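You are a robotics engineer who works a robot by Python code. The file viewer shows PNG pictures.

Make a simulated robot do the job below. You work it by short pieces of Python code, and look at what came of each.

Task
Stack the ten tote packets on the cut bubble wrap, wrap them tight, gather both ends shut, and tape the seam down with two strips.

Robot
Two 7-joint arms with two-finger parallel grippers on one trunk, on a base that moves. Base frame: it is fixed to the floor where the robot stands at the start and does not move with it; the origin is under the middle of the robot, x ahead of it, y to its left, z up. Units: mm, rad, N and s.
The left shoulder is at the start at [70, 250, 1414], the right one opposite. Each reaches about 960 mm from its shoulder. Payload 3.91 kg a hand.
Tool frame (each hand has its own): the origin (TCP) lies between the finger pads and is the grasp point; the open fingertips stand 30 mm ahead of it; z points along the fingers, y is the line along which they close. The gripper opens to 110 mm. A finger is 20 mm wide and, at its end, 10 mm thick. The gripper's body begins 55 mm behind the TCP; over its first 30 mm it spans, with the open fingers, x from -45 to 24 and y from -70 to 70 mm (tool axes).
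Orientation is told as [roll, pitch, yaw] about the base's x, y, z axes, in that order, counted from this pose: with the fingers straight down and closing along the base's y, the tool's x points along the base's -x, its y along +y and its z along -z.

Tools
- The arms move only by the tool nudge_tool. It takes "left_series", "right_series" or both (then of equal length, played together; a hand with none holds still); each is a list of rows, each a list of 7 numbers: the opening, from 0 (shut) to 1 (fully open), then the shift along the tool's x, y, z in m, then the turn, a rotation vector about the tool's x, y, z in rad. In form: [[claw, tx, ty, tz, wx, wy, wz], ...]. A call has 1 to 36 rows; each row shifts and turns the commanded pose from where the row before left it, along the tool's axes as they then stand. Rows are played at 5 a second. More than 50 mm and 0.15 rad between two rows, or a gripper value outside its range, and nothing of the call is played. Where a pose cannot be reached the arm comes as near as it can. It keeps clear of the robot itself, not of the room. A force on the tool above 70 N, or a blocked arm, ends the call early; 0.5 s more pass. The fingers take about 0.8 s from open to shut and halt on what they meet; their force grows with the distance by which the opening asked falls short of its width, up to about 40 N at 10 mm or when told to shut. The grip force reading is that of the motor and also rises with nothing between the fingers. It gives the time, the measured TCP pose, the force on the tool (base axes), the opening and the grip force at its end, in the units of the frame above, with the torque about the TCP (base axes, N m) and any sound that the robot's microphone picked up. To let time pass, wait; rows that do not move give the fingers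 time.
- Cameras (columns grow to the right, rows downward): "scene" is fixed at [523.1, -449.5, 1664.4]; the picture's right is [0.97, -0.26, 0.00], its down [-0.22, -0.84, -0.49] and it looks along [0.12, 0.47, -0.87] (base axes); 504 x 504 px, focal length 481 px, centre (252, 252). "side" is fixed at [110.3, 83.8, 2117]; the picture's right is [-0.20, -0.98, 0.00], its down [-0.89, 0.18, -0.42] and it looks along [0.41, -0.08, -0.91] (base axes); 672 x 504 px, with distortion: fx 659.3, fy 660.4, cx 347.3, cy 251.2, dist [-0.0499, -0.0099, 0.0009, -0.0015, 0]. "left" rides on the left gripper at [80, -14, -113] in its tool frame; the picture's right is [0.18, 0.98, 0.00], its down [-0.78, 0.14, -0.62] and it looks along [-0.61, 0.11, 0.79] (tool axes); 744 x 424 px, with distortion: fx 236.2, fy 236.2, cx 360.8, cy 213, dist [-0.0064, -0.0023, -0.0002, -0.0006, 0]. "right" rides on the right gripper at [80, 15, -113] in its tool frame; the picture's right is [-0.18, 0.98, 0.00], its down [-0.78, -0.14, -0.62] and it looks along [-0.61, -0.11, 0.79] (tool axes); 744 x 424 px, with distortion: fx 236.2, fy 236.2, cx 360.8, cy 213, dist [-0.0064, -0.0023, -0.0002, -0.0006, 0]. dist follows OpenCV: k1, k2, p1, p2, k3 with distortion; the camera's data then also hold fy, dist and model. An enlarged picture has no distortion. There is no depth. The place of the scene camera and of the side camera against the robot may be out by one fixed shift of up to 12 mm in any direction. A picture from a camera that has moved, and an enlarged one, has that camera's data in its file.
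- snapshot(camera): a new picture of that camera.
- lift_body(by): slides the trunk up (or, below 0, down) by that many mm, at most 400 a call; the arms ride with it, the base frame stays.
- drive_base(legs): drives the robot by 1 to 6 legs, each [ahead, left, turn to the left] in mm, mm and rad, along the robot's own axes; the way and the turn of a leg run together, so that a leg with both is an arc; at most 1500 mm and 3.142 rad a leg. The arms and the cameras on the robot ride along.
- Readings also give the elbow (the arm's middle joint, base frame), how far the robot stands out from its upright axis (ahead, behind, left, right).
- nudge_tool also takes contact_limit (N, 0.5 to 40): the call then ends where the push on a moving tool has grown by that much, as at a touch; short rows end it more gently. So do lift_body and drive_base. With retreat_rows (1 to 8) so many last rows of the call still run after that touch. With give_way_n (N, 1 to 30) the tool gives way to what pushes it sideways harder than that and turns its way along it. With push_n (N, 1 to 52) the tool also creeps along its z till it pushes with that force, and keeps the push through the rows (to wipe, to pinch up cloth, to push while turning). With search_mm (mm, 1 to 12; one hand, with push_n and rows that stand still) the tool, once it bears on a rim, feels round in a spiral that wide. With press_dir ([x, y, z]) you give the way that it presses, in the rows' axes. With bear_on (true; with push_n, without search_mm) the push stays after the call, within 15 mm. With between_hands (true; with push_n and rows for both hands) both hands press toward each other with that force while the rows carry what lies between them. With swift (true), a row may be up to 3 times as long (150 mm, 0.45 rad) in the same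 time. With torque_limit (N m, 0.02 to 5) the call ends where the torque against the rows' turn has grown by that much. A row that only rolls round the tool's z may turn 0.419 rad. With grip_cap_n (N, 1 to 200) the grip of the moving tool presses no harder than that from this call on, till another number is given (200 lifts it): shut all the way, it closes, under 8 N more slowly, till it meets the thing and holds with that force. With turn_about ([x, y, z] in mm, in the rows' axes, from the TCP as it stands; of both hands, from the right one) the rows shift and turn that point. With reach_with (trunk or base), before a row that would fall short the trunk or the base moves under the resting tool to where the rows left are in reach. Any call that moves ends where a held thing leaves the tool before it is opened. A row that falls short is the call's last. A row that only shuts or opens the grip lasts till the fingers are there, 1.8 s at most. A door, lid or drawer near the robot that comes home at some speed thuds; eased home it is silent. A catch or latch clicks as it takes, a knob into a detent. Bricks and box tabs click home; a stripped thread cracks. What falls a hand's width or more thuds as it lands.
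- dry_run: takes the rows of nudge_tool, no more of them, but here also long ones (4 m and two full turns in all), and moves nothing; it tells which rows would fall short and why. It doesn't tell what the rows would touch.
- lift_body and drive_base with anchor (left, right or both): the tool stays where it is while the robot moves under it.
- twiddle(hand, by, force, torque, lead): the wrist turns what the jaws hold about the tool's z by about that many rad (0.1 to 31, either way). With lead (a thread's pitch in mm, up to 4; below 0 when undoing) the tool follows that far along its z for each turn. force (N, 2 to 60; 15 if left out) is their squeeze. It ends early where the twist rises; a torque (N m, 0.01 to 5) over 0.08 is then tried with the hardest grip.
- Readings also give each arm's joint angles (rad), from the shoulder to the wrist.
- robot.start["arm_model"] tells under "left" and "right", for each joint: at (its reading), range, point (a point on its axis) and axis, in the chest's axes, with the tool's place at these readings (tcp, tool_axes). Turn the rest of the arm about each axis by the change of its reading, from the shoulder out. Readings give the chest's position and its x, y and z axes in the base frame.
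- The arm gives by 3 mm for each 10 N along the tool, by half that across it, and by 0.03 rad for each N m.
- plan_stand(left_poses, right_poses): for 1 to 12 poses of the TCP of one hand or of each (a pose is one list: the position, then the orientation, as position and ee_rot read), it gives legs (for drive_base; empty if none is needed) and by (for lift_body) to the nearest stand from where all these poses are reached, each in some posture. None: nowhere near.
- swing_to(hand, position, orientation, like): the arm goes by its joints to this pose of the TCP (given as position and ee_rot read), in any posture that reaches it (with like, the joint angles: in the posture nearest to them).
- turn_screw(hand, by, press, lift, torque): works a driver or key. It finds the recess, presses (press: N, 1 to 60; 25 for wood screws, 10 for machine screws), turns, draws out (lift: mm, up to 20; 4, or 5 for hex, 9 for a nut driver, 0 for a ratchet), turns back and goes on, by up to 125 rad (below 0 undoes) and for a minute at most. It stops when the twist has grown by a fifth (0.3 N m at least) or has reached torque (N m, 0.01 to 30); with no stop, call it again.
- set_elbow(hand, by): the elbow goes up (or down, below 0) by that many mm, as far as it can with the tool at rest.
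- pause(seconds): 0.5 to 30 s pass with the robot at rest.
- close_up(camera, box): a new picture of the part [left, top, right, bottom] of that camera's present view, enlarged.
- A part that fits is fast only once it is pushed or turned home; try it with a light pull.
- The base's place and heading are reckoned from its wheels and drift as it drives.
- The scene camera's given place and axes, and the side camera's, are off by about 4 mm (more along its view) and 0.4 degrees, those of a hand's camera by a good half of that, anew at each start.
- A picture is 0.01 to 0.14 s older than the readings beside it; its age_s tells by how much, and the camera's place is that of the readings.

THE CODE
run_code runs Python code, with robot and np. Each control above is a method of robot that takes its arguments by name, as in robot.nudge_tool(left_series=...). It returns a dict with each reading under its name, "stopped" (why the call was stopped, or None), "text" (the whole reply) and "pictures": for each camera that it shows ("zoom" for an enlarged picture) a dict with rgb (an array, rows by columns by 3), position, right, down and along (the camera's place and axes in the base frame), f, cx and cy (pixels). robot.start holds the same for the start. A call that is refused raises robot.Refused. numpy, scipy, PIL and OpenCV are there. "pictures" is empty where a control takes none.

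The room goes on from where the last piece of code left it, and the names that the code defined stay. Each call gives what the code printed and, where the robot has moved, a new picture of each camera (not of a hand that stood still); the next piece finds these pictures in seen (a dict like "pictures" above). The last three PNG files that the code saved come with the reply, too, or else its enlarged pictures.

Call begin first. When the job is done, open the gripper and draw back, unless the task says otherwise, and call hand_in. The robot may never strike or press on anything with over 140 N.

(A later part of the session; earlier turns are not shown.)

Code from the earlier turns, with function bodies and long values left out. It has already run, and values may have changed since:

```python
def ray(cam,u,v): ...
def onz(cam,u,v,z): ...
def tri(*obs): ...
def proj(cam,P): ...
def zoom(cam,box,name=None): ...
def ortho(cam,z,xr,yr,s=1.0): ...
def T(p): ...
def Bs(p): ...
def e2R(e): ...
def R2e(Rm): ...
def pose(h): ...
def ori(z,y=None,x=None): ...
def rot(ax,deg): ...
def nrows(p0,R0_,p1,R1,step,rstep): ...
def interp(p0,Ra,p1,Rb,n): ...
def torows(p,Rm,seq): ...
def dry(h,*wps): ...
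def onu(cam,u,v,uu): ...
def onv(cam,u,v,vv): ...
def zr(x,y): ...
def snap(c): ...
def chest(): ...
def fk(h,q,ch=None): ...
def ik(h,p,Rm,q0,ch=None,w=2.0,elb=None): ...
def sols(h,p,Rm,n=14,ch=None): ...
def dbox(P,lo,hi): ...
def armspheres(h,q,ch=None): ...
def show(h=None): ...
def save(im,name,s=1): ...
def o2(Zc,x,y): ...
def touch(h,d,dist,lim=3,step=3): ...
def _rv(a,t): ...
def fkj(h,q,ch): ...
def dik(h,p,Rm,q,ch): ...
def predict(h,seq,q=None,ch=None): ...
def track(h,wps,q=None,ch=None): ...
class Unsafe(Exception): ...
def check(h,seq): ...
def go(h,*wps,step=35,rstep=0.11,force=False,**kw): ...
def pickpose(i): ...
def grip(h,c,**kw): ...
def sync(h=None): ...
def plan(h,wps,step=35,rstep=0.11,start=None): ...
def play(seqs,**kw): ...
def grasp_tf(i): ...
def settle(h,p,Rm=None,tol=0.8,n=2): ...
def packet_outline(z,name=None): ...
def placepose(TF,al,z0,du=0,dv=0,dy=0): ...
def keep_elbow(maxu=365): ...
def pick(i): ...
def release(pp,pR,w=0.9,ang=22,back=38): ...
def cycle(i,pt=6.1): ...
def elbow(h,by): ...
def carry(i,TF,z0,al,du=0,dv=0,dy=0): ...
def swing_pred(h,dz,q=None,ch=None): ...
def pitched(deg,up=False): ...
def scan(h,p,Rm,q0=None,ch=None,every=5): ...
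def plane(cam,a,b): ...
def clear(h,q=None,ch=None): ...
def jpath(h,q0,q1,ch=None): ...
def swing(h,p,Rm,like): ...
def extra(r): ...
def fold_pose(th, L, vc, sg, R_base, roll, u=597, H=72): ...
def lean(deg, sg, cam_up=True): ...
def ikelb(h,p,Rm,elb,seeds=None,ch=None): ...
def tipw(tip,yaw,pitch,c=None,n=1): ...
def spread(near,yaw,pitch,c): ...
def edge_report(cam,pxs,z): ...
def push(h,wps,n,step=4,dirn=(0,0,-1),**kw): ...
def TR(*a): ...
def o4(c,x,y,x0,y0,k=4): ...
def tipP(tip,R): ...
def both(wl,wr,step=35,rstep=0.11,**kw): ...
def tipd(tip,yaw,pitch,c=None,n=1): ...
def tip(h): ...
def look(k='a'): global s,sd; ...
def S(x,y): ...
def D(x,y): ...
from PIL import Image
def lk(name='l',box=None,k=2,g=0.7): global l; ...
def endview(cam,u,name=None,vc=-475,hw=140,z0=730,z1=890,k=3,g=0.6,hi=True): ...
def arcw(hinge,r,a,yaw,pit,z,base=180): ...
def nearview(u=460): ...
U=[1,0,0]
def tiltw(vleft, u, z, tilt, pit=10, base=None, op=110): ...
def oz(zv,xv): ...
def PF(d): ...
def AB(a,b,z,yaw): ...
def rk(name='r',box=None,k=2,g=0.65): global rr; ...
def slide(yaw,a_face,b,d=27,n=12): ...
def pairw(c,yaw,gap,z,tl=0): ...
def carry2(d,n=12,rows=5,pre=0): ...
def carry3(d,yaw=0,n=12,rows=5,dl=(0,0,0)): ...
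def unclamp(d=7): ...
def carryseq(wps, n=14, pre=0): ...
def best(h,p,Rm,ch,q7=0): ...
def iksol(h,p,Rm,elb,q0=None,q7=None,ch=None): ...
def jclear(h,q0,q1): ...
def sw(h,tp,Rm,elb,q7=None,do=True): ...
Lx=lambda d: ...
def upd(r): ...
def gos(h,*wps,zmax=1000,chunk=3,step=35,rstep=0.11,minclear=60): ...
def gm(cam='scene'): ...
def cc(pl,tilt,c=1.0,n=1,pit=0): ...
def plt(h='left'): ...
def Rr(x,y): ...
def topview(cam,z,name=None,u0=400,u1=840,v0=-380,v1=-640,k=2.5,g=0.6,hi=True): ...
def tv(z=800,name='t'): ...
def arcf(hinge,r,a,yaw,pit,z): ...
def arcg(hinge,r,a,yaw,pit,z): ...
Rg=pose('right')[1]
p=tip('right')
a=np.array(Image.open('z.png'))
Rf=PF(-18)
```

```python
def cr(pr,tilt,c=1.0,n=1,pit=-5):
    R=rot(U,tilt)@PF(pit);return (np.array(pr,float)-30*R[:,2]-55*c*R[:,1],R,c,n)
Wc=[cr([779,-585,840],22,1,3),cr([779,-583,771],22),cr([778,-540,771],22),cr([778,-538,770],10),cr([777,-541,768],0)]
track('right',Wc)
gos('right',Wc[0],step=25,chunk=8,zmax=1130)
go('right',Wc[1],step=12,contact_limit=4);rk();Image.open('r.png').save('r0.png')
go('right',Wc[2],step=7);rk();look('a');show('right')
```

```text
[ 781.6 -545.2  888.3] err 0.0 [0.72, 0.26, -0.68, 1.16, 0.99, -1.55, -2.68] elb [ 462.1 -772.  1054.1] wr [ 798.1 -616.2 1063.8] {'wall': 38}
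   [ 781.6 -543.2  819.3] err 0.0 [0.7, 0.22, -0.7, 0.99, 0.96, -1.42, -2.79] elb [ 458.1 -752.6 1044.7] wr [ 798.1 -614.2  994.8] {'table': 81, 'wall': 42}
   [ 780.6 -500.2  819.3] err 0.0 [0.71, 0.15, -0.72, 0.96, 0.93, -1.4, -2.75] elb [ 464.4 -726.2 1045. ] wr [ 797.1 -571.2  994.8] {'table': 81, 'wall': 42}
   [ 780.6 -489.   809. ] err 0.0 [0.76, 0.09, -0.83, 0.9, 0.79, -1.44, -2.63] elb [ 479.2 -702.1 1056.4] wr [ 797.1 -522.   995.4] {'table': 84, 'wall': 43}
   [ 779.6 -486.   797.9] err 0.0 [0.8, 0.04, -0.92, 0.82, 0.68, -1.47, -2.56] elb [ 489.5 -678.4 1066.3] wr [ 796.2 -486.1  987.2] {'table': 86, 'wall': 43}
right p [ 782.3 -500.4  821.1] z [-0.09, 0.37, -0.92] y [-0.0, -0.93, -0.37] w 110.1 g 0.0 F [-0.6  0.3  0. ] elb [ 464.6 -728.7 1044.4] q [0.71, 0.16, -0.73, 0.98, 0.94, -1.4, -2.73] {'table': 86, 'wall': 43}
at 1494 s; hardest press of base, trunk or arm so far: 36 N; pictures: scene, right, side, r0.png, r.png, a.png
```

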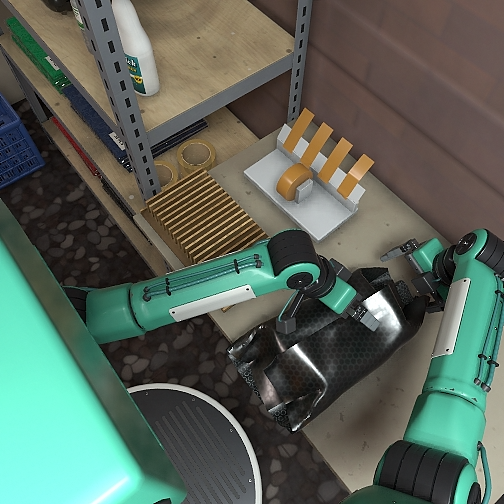

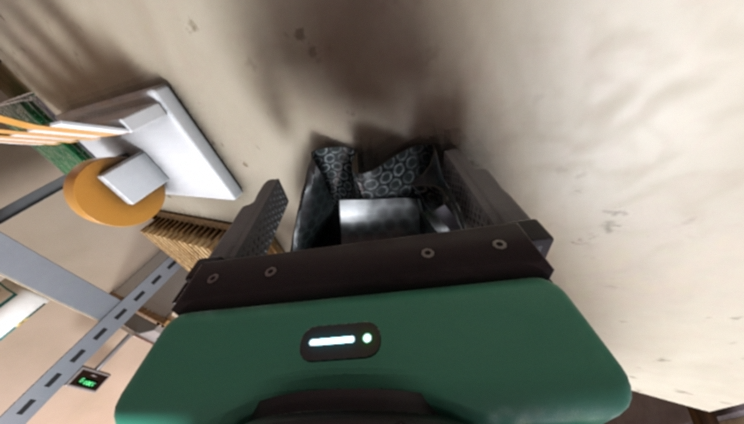

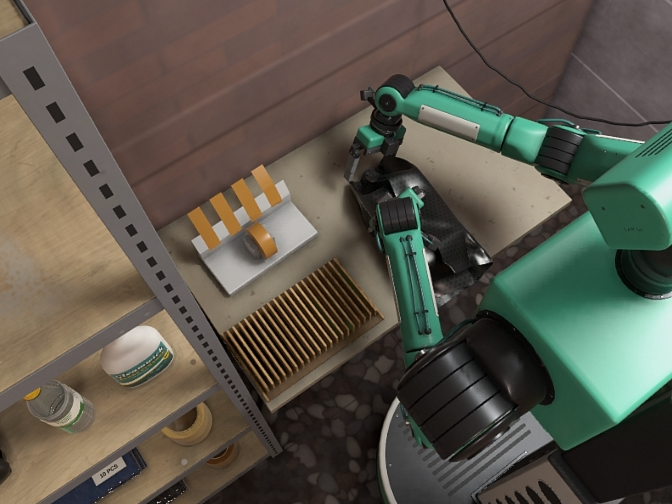

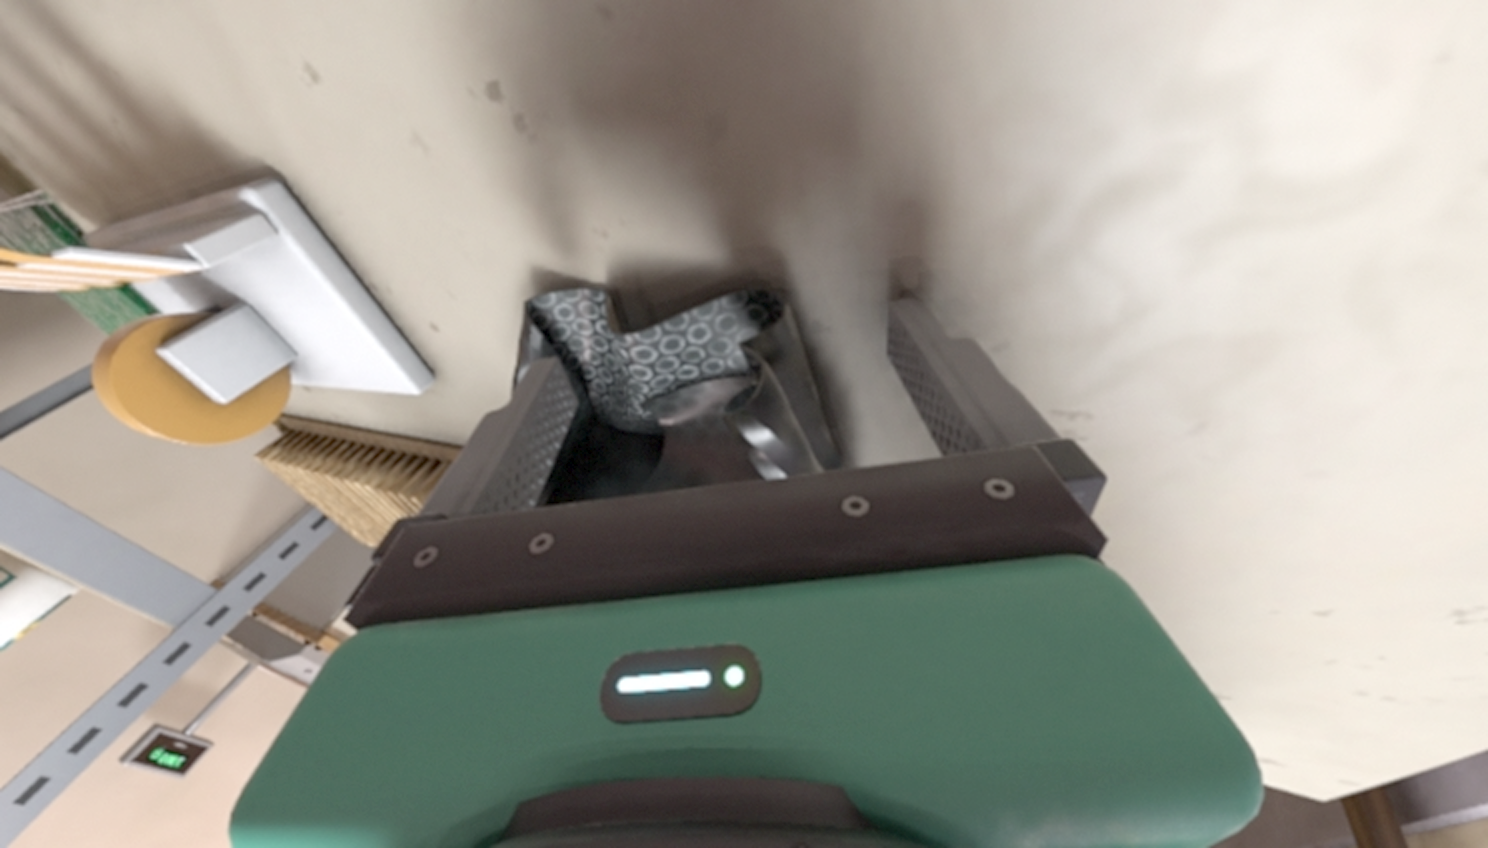

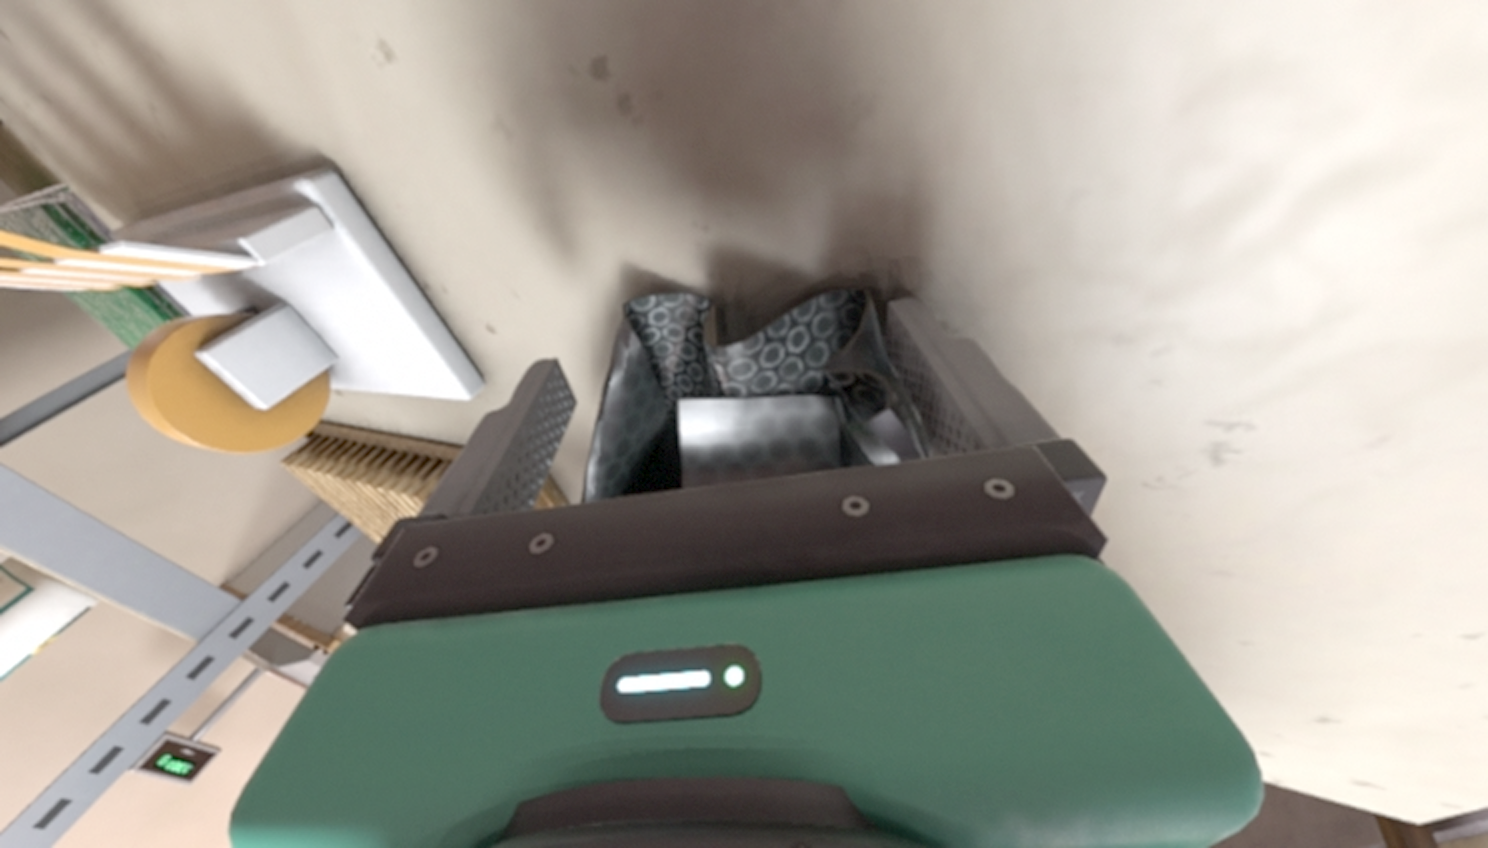

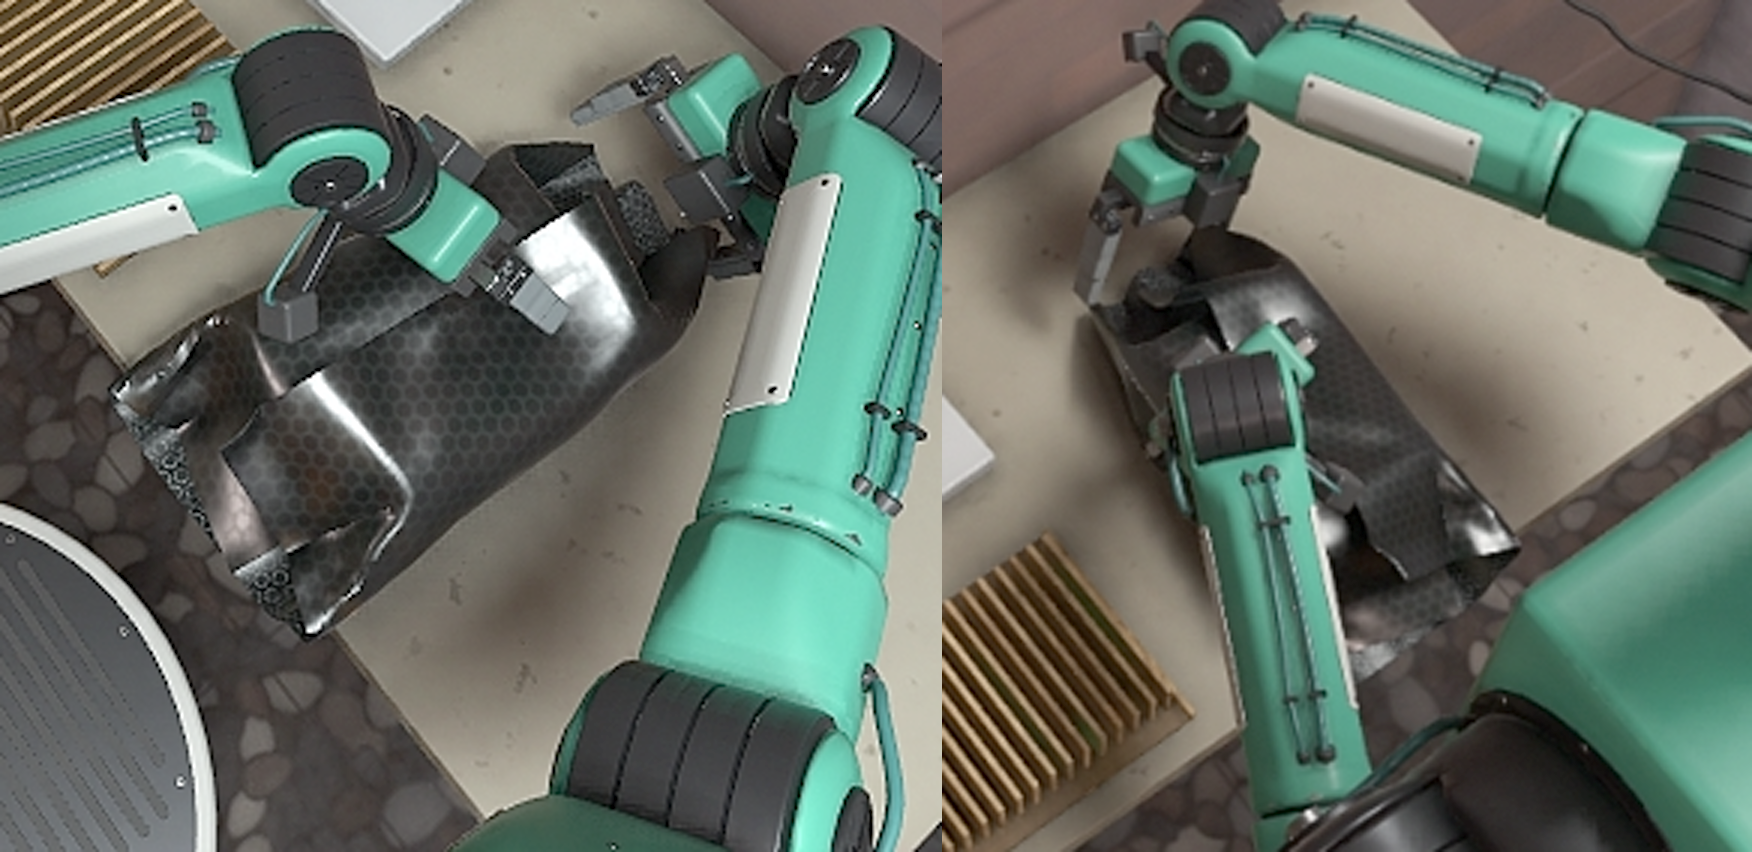

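```python
go('right',*Wc[3:],step=7,contact_limit=5);rk();Image.open('r.png').save('r0.png');show('right')
Rq=PF(-5)
go('right',(tipP([772,-490,768],Rq),Rq,0.72,3),(tipP([764,-492,768],Rq),Rq,0.45,3),step=7);rk();look('a');show('right')
```

```text
right p [ 780.7 -485.3  798.2] z [-0.08, -0.0, -1.0] y [-0.0, -1.0, 0.0] w 110.1 g 0.1 F [ 0.6  0.7 -0.4] elb [ 486.  -681.5 1066.4] q [0.8, 0.05, -0.92, 0.84, 0.69, -1.48, -2.54] {'table': 87, 'wall': 44}
right p [ 767.8 -490.7  797.2] z [-0.09, -0.0, -1.0] y [-0.0, -1.0, 0.0] w 49.4 g 0.4 F [ 0.6 -0.8  0.3] elb [ 478.4 -693.  1055.6] q [0.77, 0.08, -0.92, 0.92, 0.68, -1.5, -2.52] {'table': 87, 'wall': 58}
at 1497 s; hardest press of base, trunk or arm so far: 36 N; pictures: scene, right, side, r0.png, r.png, a.png
```

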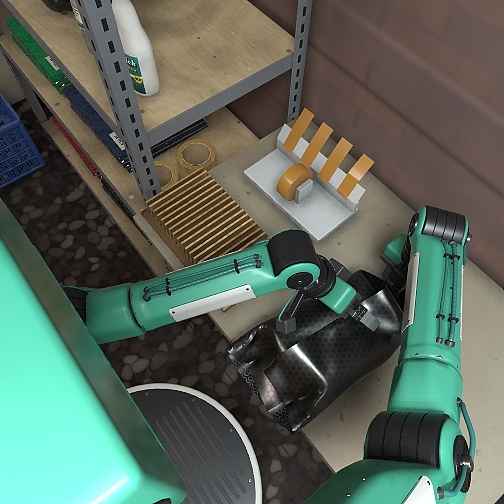

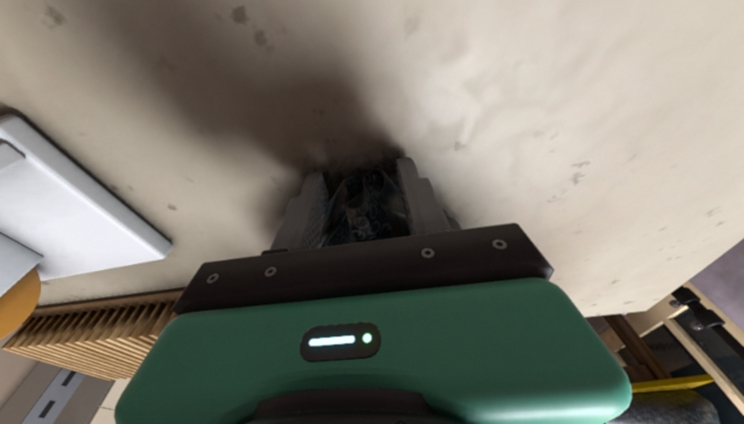

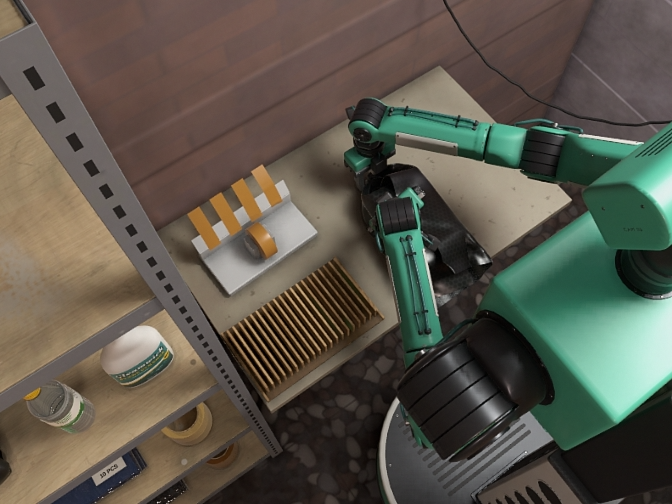

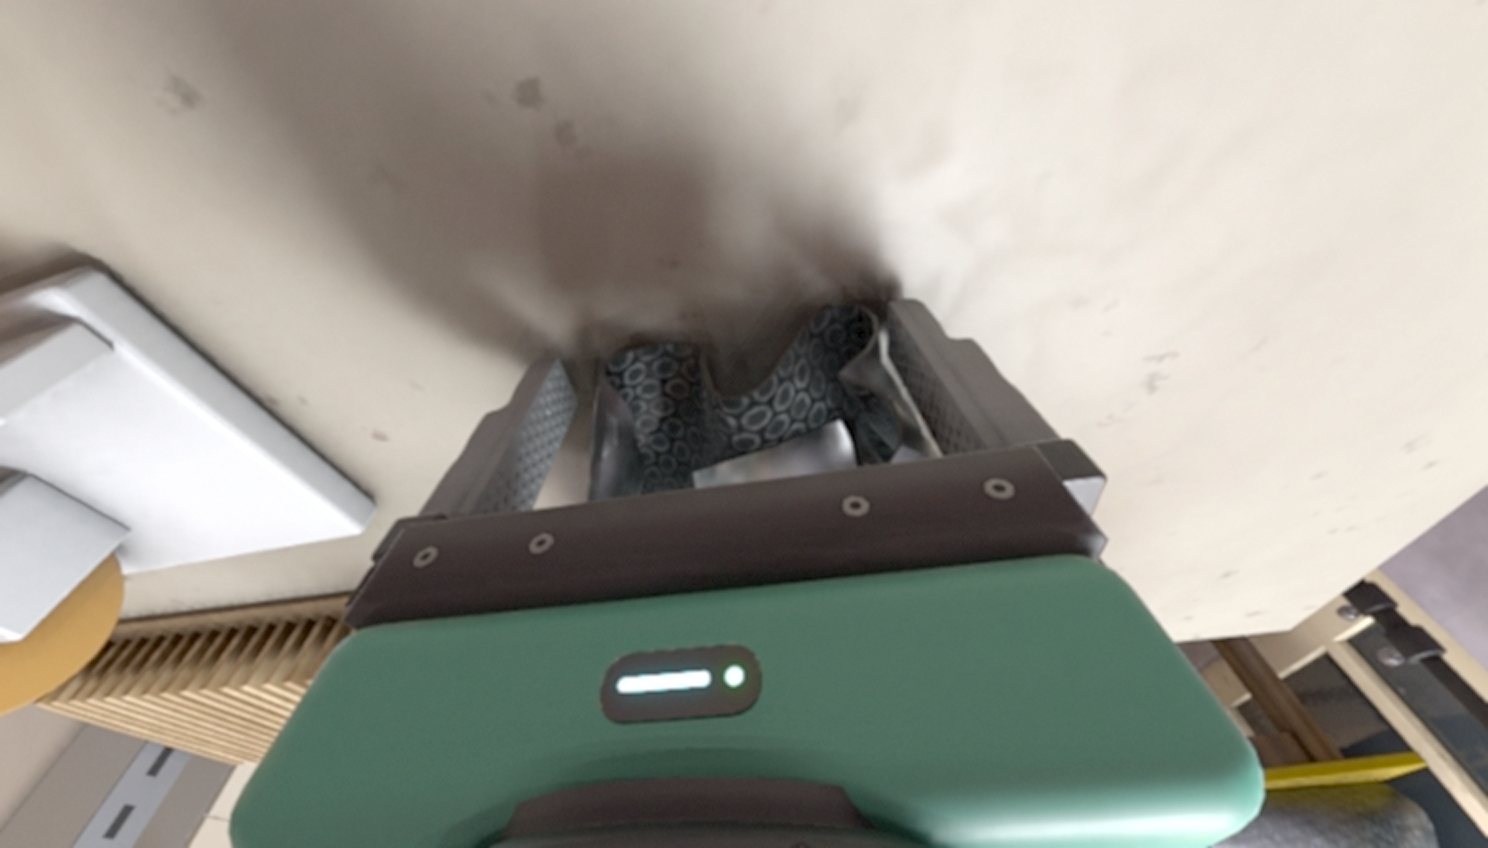

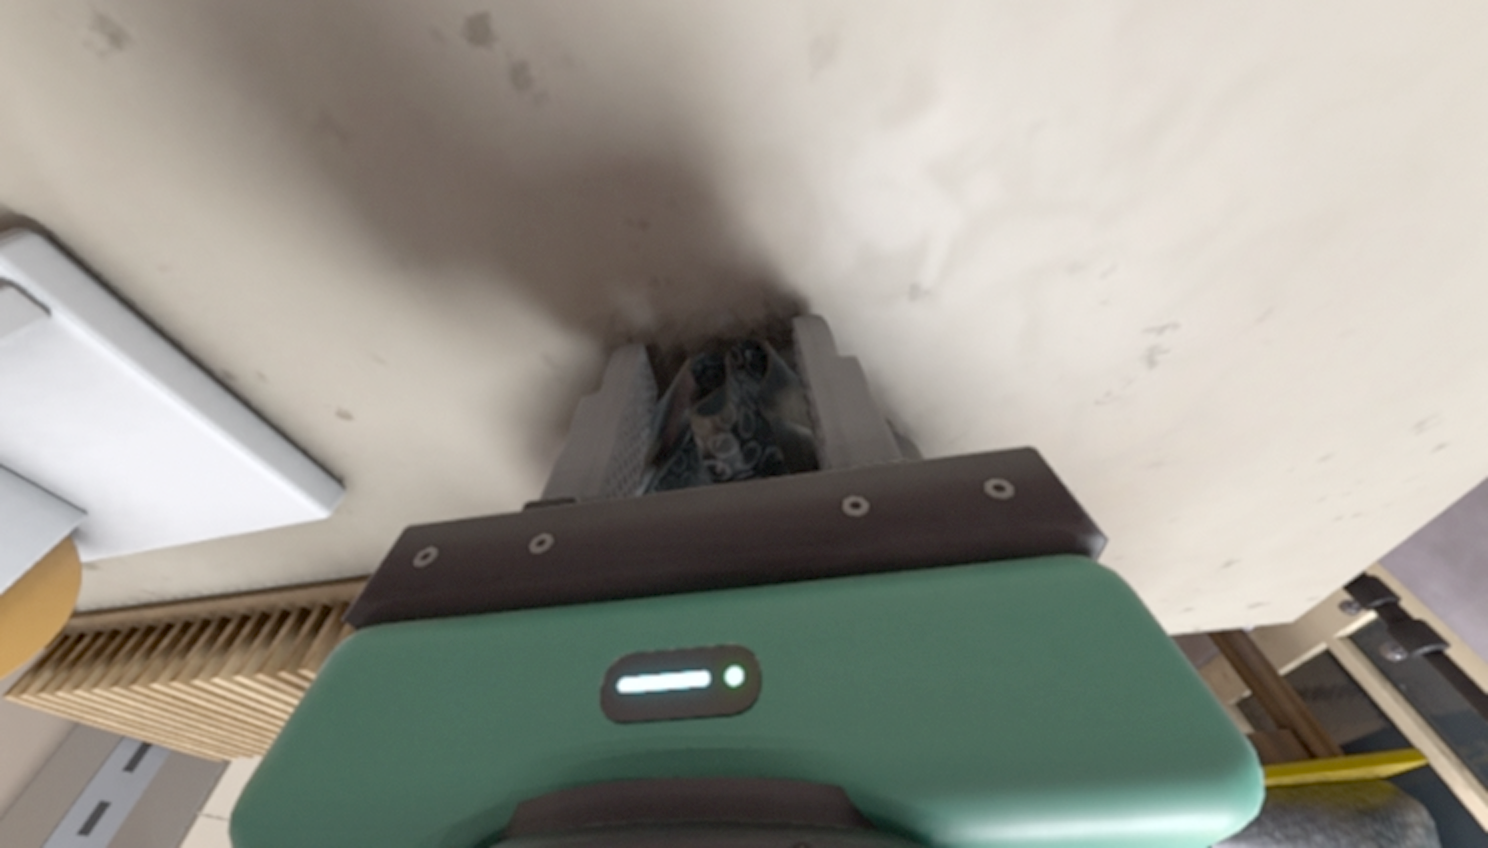

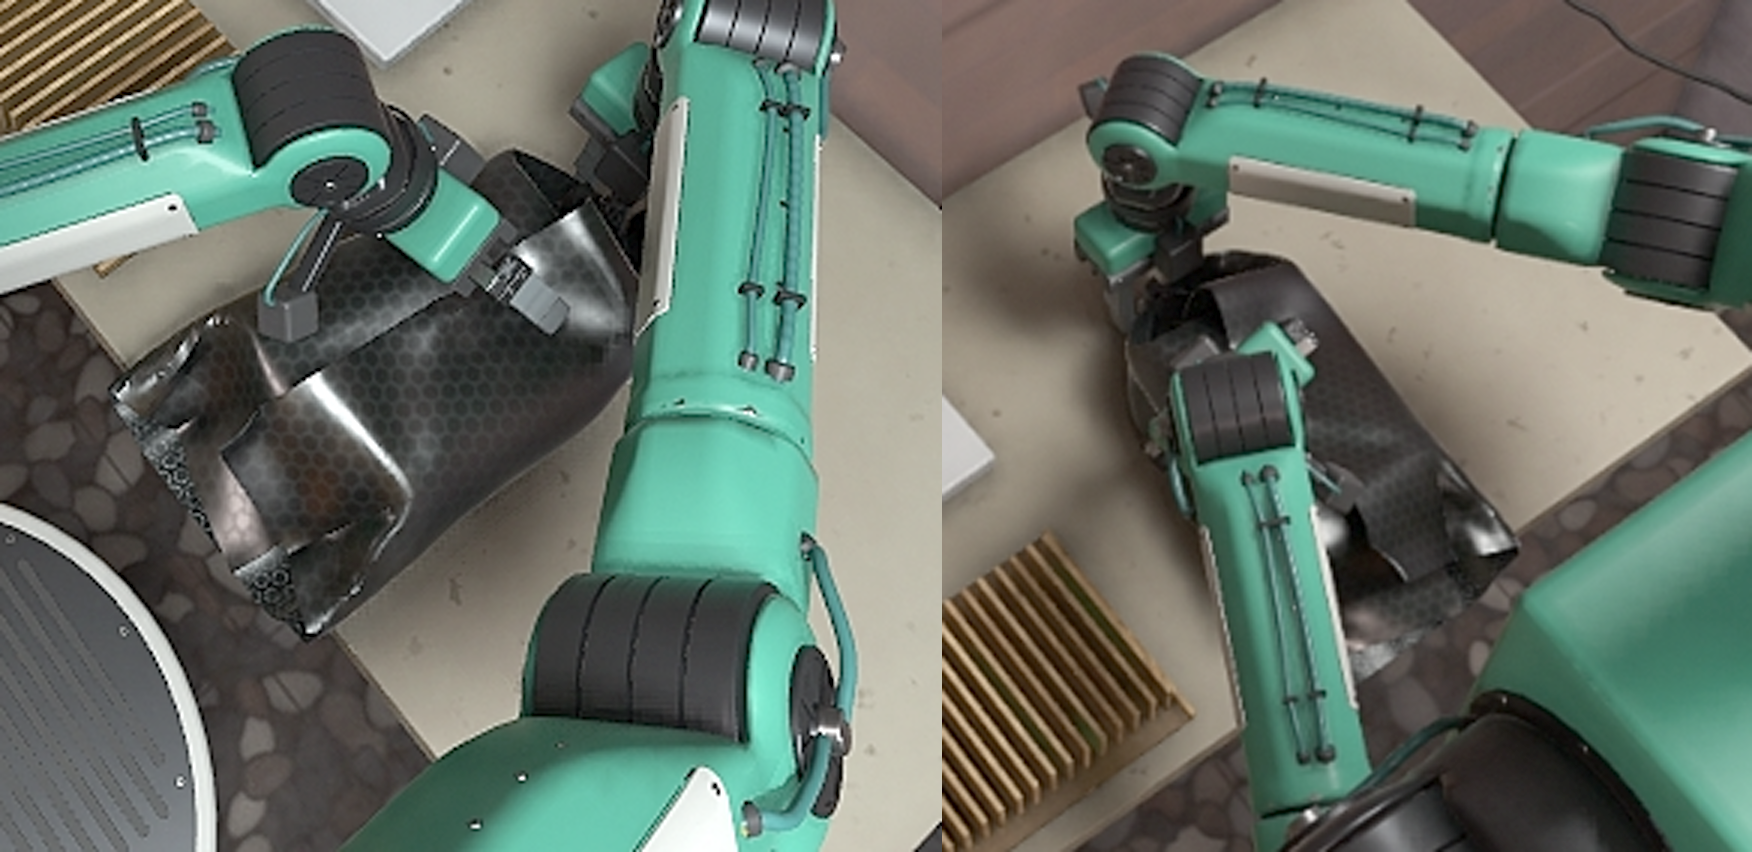

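```python
go('right',(tipP([754,-491,768],Rq),Rq,0.3,3),(tipP([750,-491,768],Rq),Rq,0.0,2),step=5);grip('right',0);upd(robot.pause(seconds=1));show();rk();look('a')
```

```text
left p [ 639.2 -459.6  848.2] z [0.42, -0.35, -0.84] y [-0.0, 0.92, -0.39] w 109.8 g 0.6 F [-0.1  0.5  1.2] elb [ 227.4 -239.6  940.4] q [0.03, -0.13, -0.45, 1.72, 0.04, -1.24, 0.52] {'table': 103}
right p [ 753.2 -490.8  798.4] z [-0.09, 0.0, -1.0] y [-0.0, -1.0, -0.0] w 9.2 g 40.1 F [-0.9  0.1  2.2] elb [ 469.5 -702.7 1049.6] q [0.74, 0.11, -0.93, 1.0, 0.68, -1.52, -2.49] {'table': 88, 'wall': 72}
at 1500 s; hardest press of base, trunk or arm so far: 36 N; pictures: scene, right, side, r.png, a.png
```

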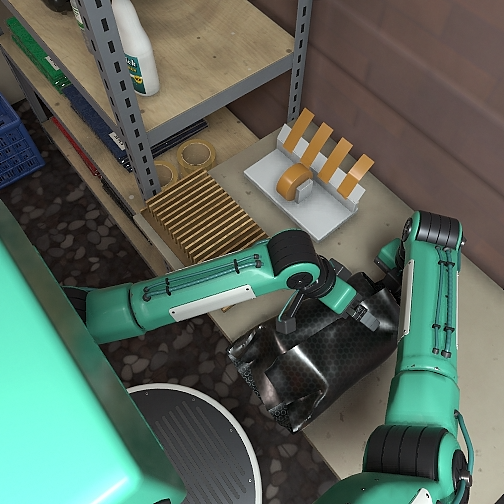

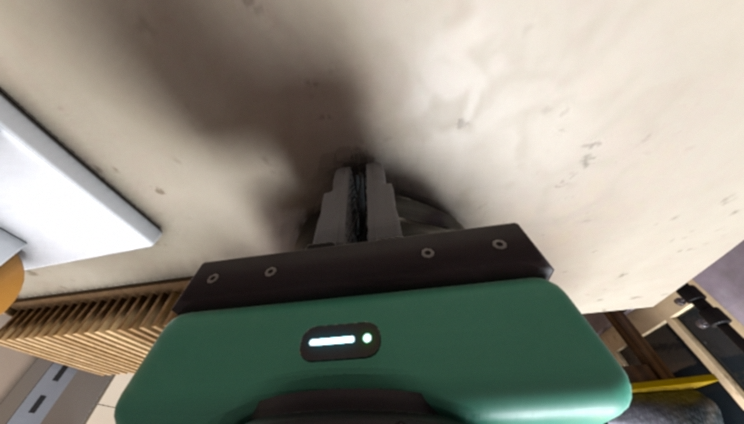

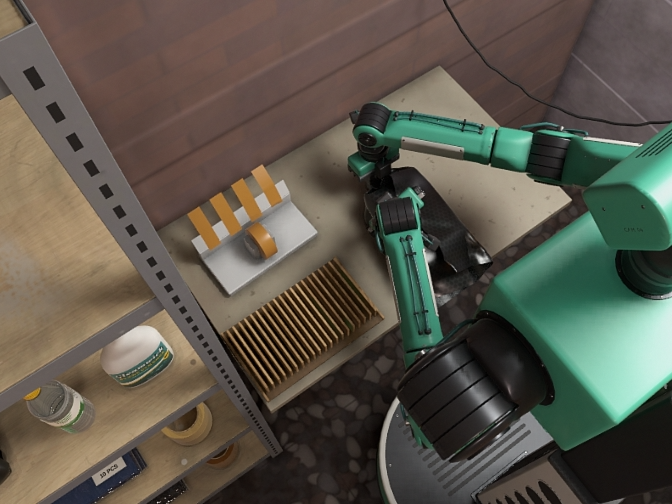

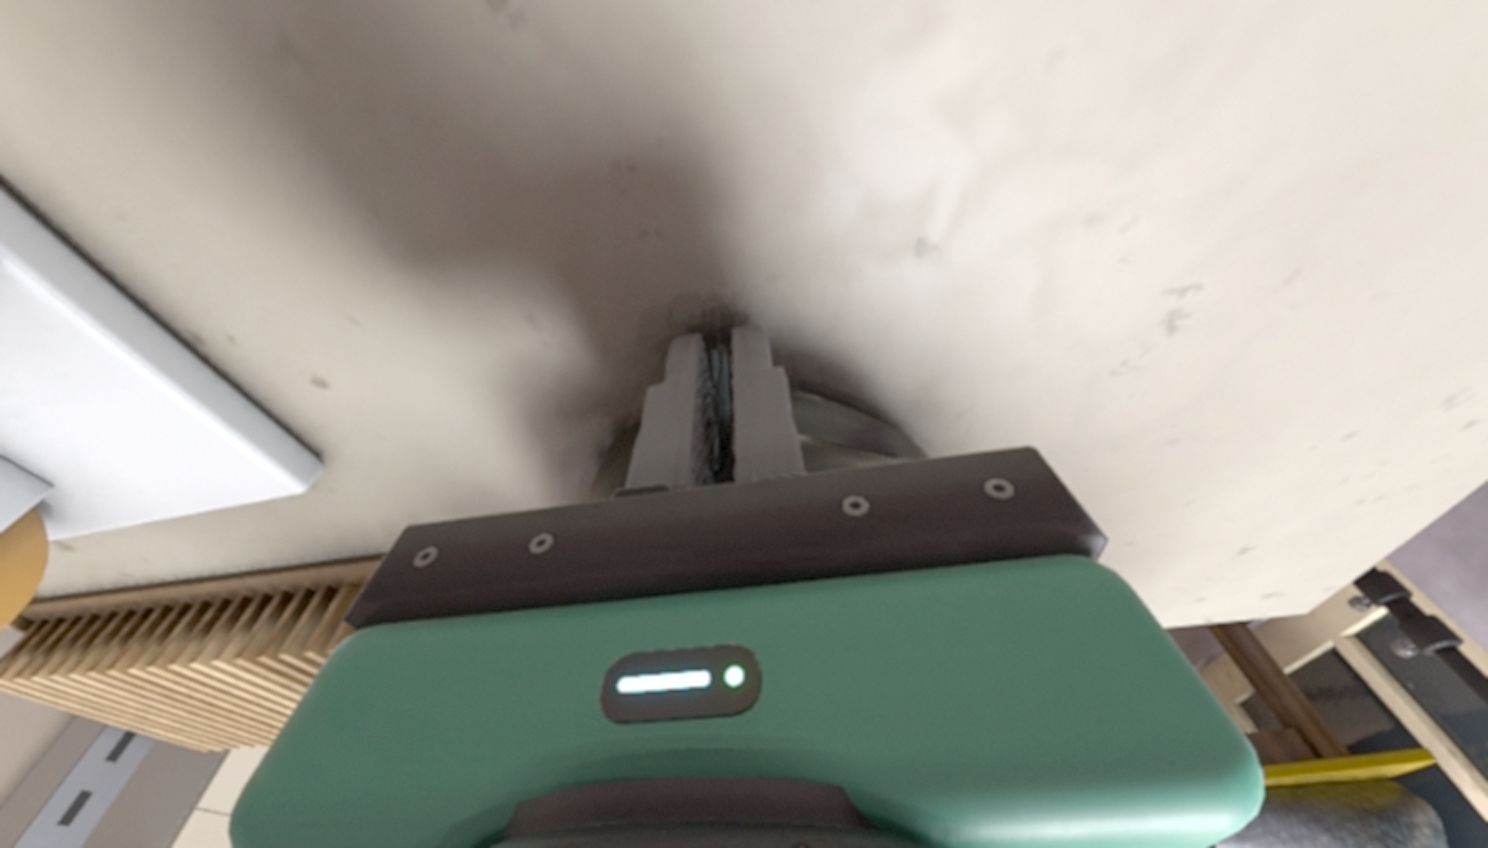

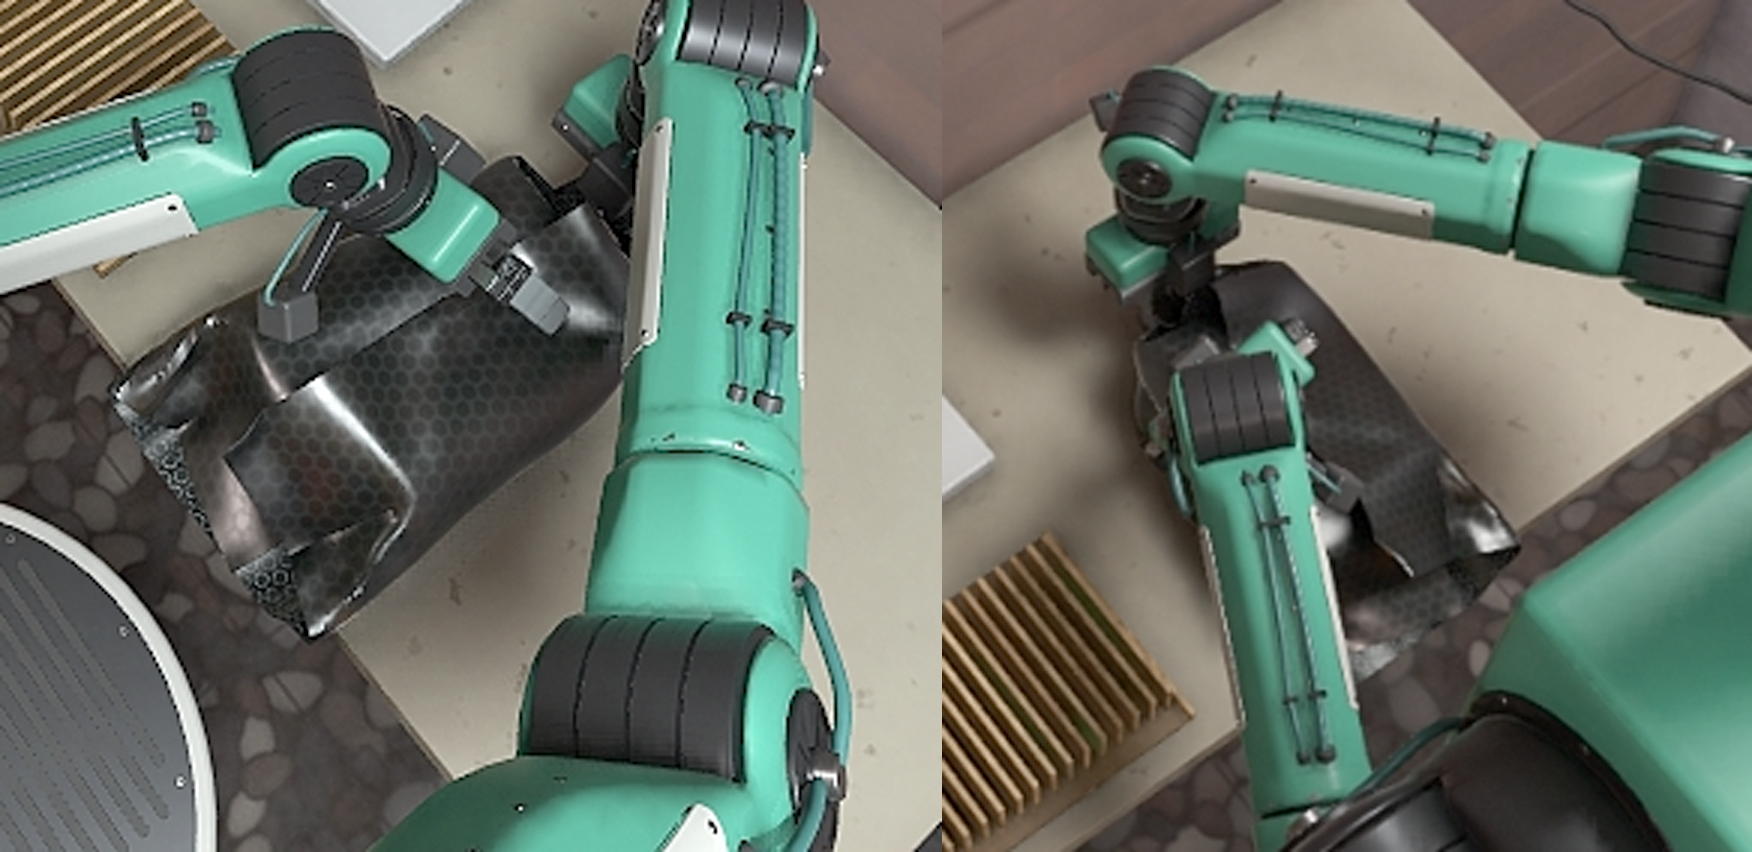

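```python
r=go('right',(tipP([740,-491,769],Rq),Rq),step=3,contact_limit=2.5);print(tip('right'));show('right')
p=tip('right')
grip('right',0.3)
go('right',(tipP(p+[18,0,6],Rq),Rq,0.5,2),(tipP([775,-491,830],Rq),Rq),(tipP([760,-495,865],Rf),Rf),step=15);upd(robot.pause(seconds=1));rk();look('a')
zz=zoom('right',[250,20,480,220],'z.png')
a=np.array(Image.open('z.png'));Image.fromarray((255*(a/255.)**0.5).astype(np.uint8)).resize((1116,636)).save('z.png')
```

```text
[ 739.7 -491.5  768.5]
right p [ 742.4 -491.6  798.4] z [-0.09, 0.0, -1.0] y [-0.0, -1.0, -0.0] w 9.2 g 39.7 F [1.5 0.6 0.7] elb [ 462.9 -712.9 1042.1] q [0.71, 0.13, -0.93, 1.06, 0.68, -1.54, -2.46] {'table': 90, 'wall': 85}
at 1505 s; hardest press of base, trunk or arm so far: 36 N; pictures: scene, right, side, r.png, a.png, z.png
```

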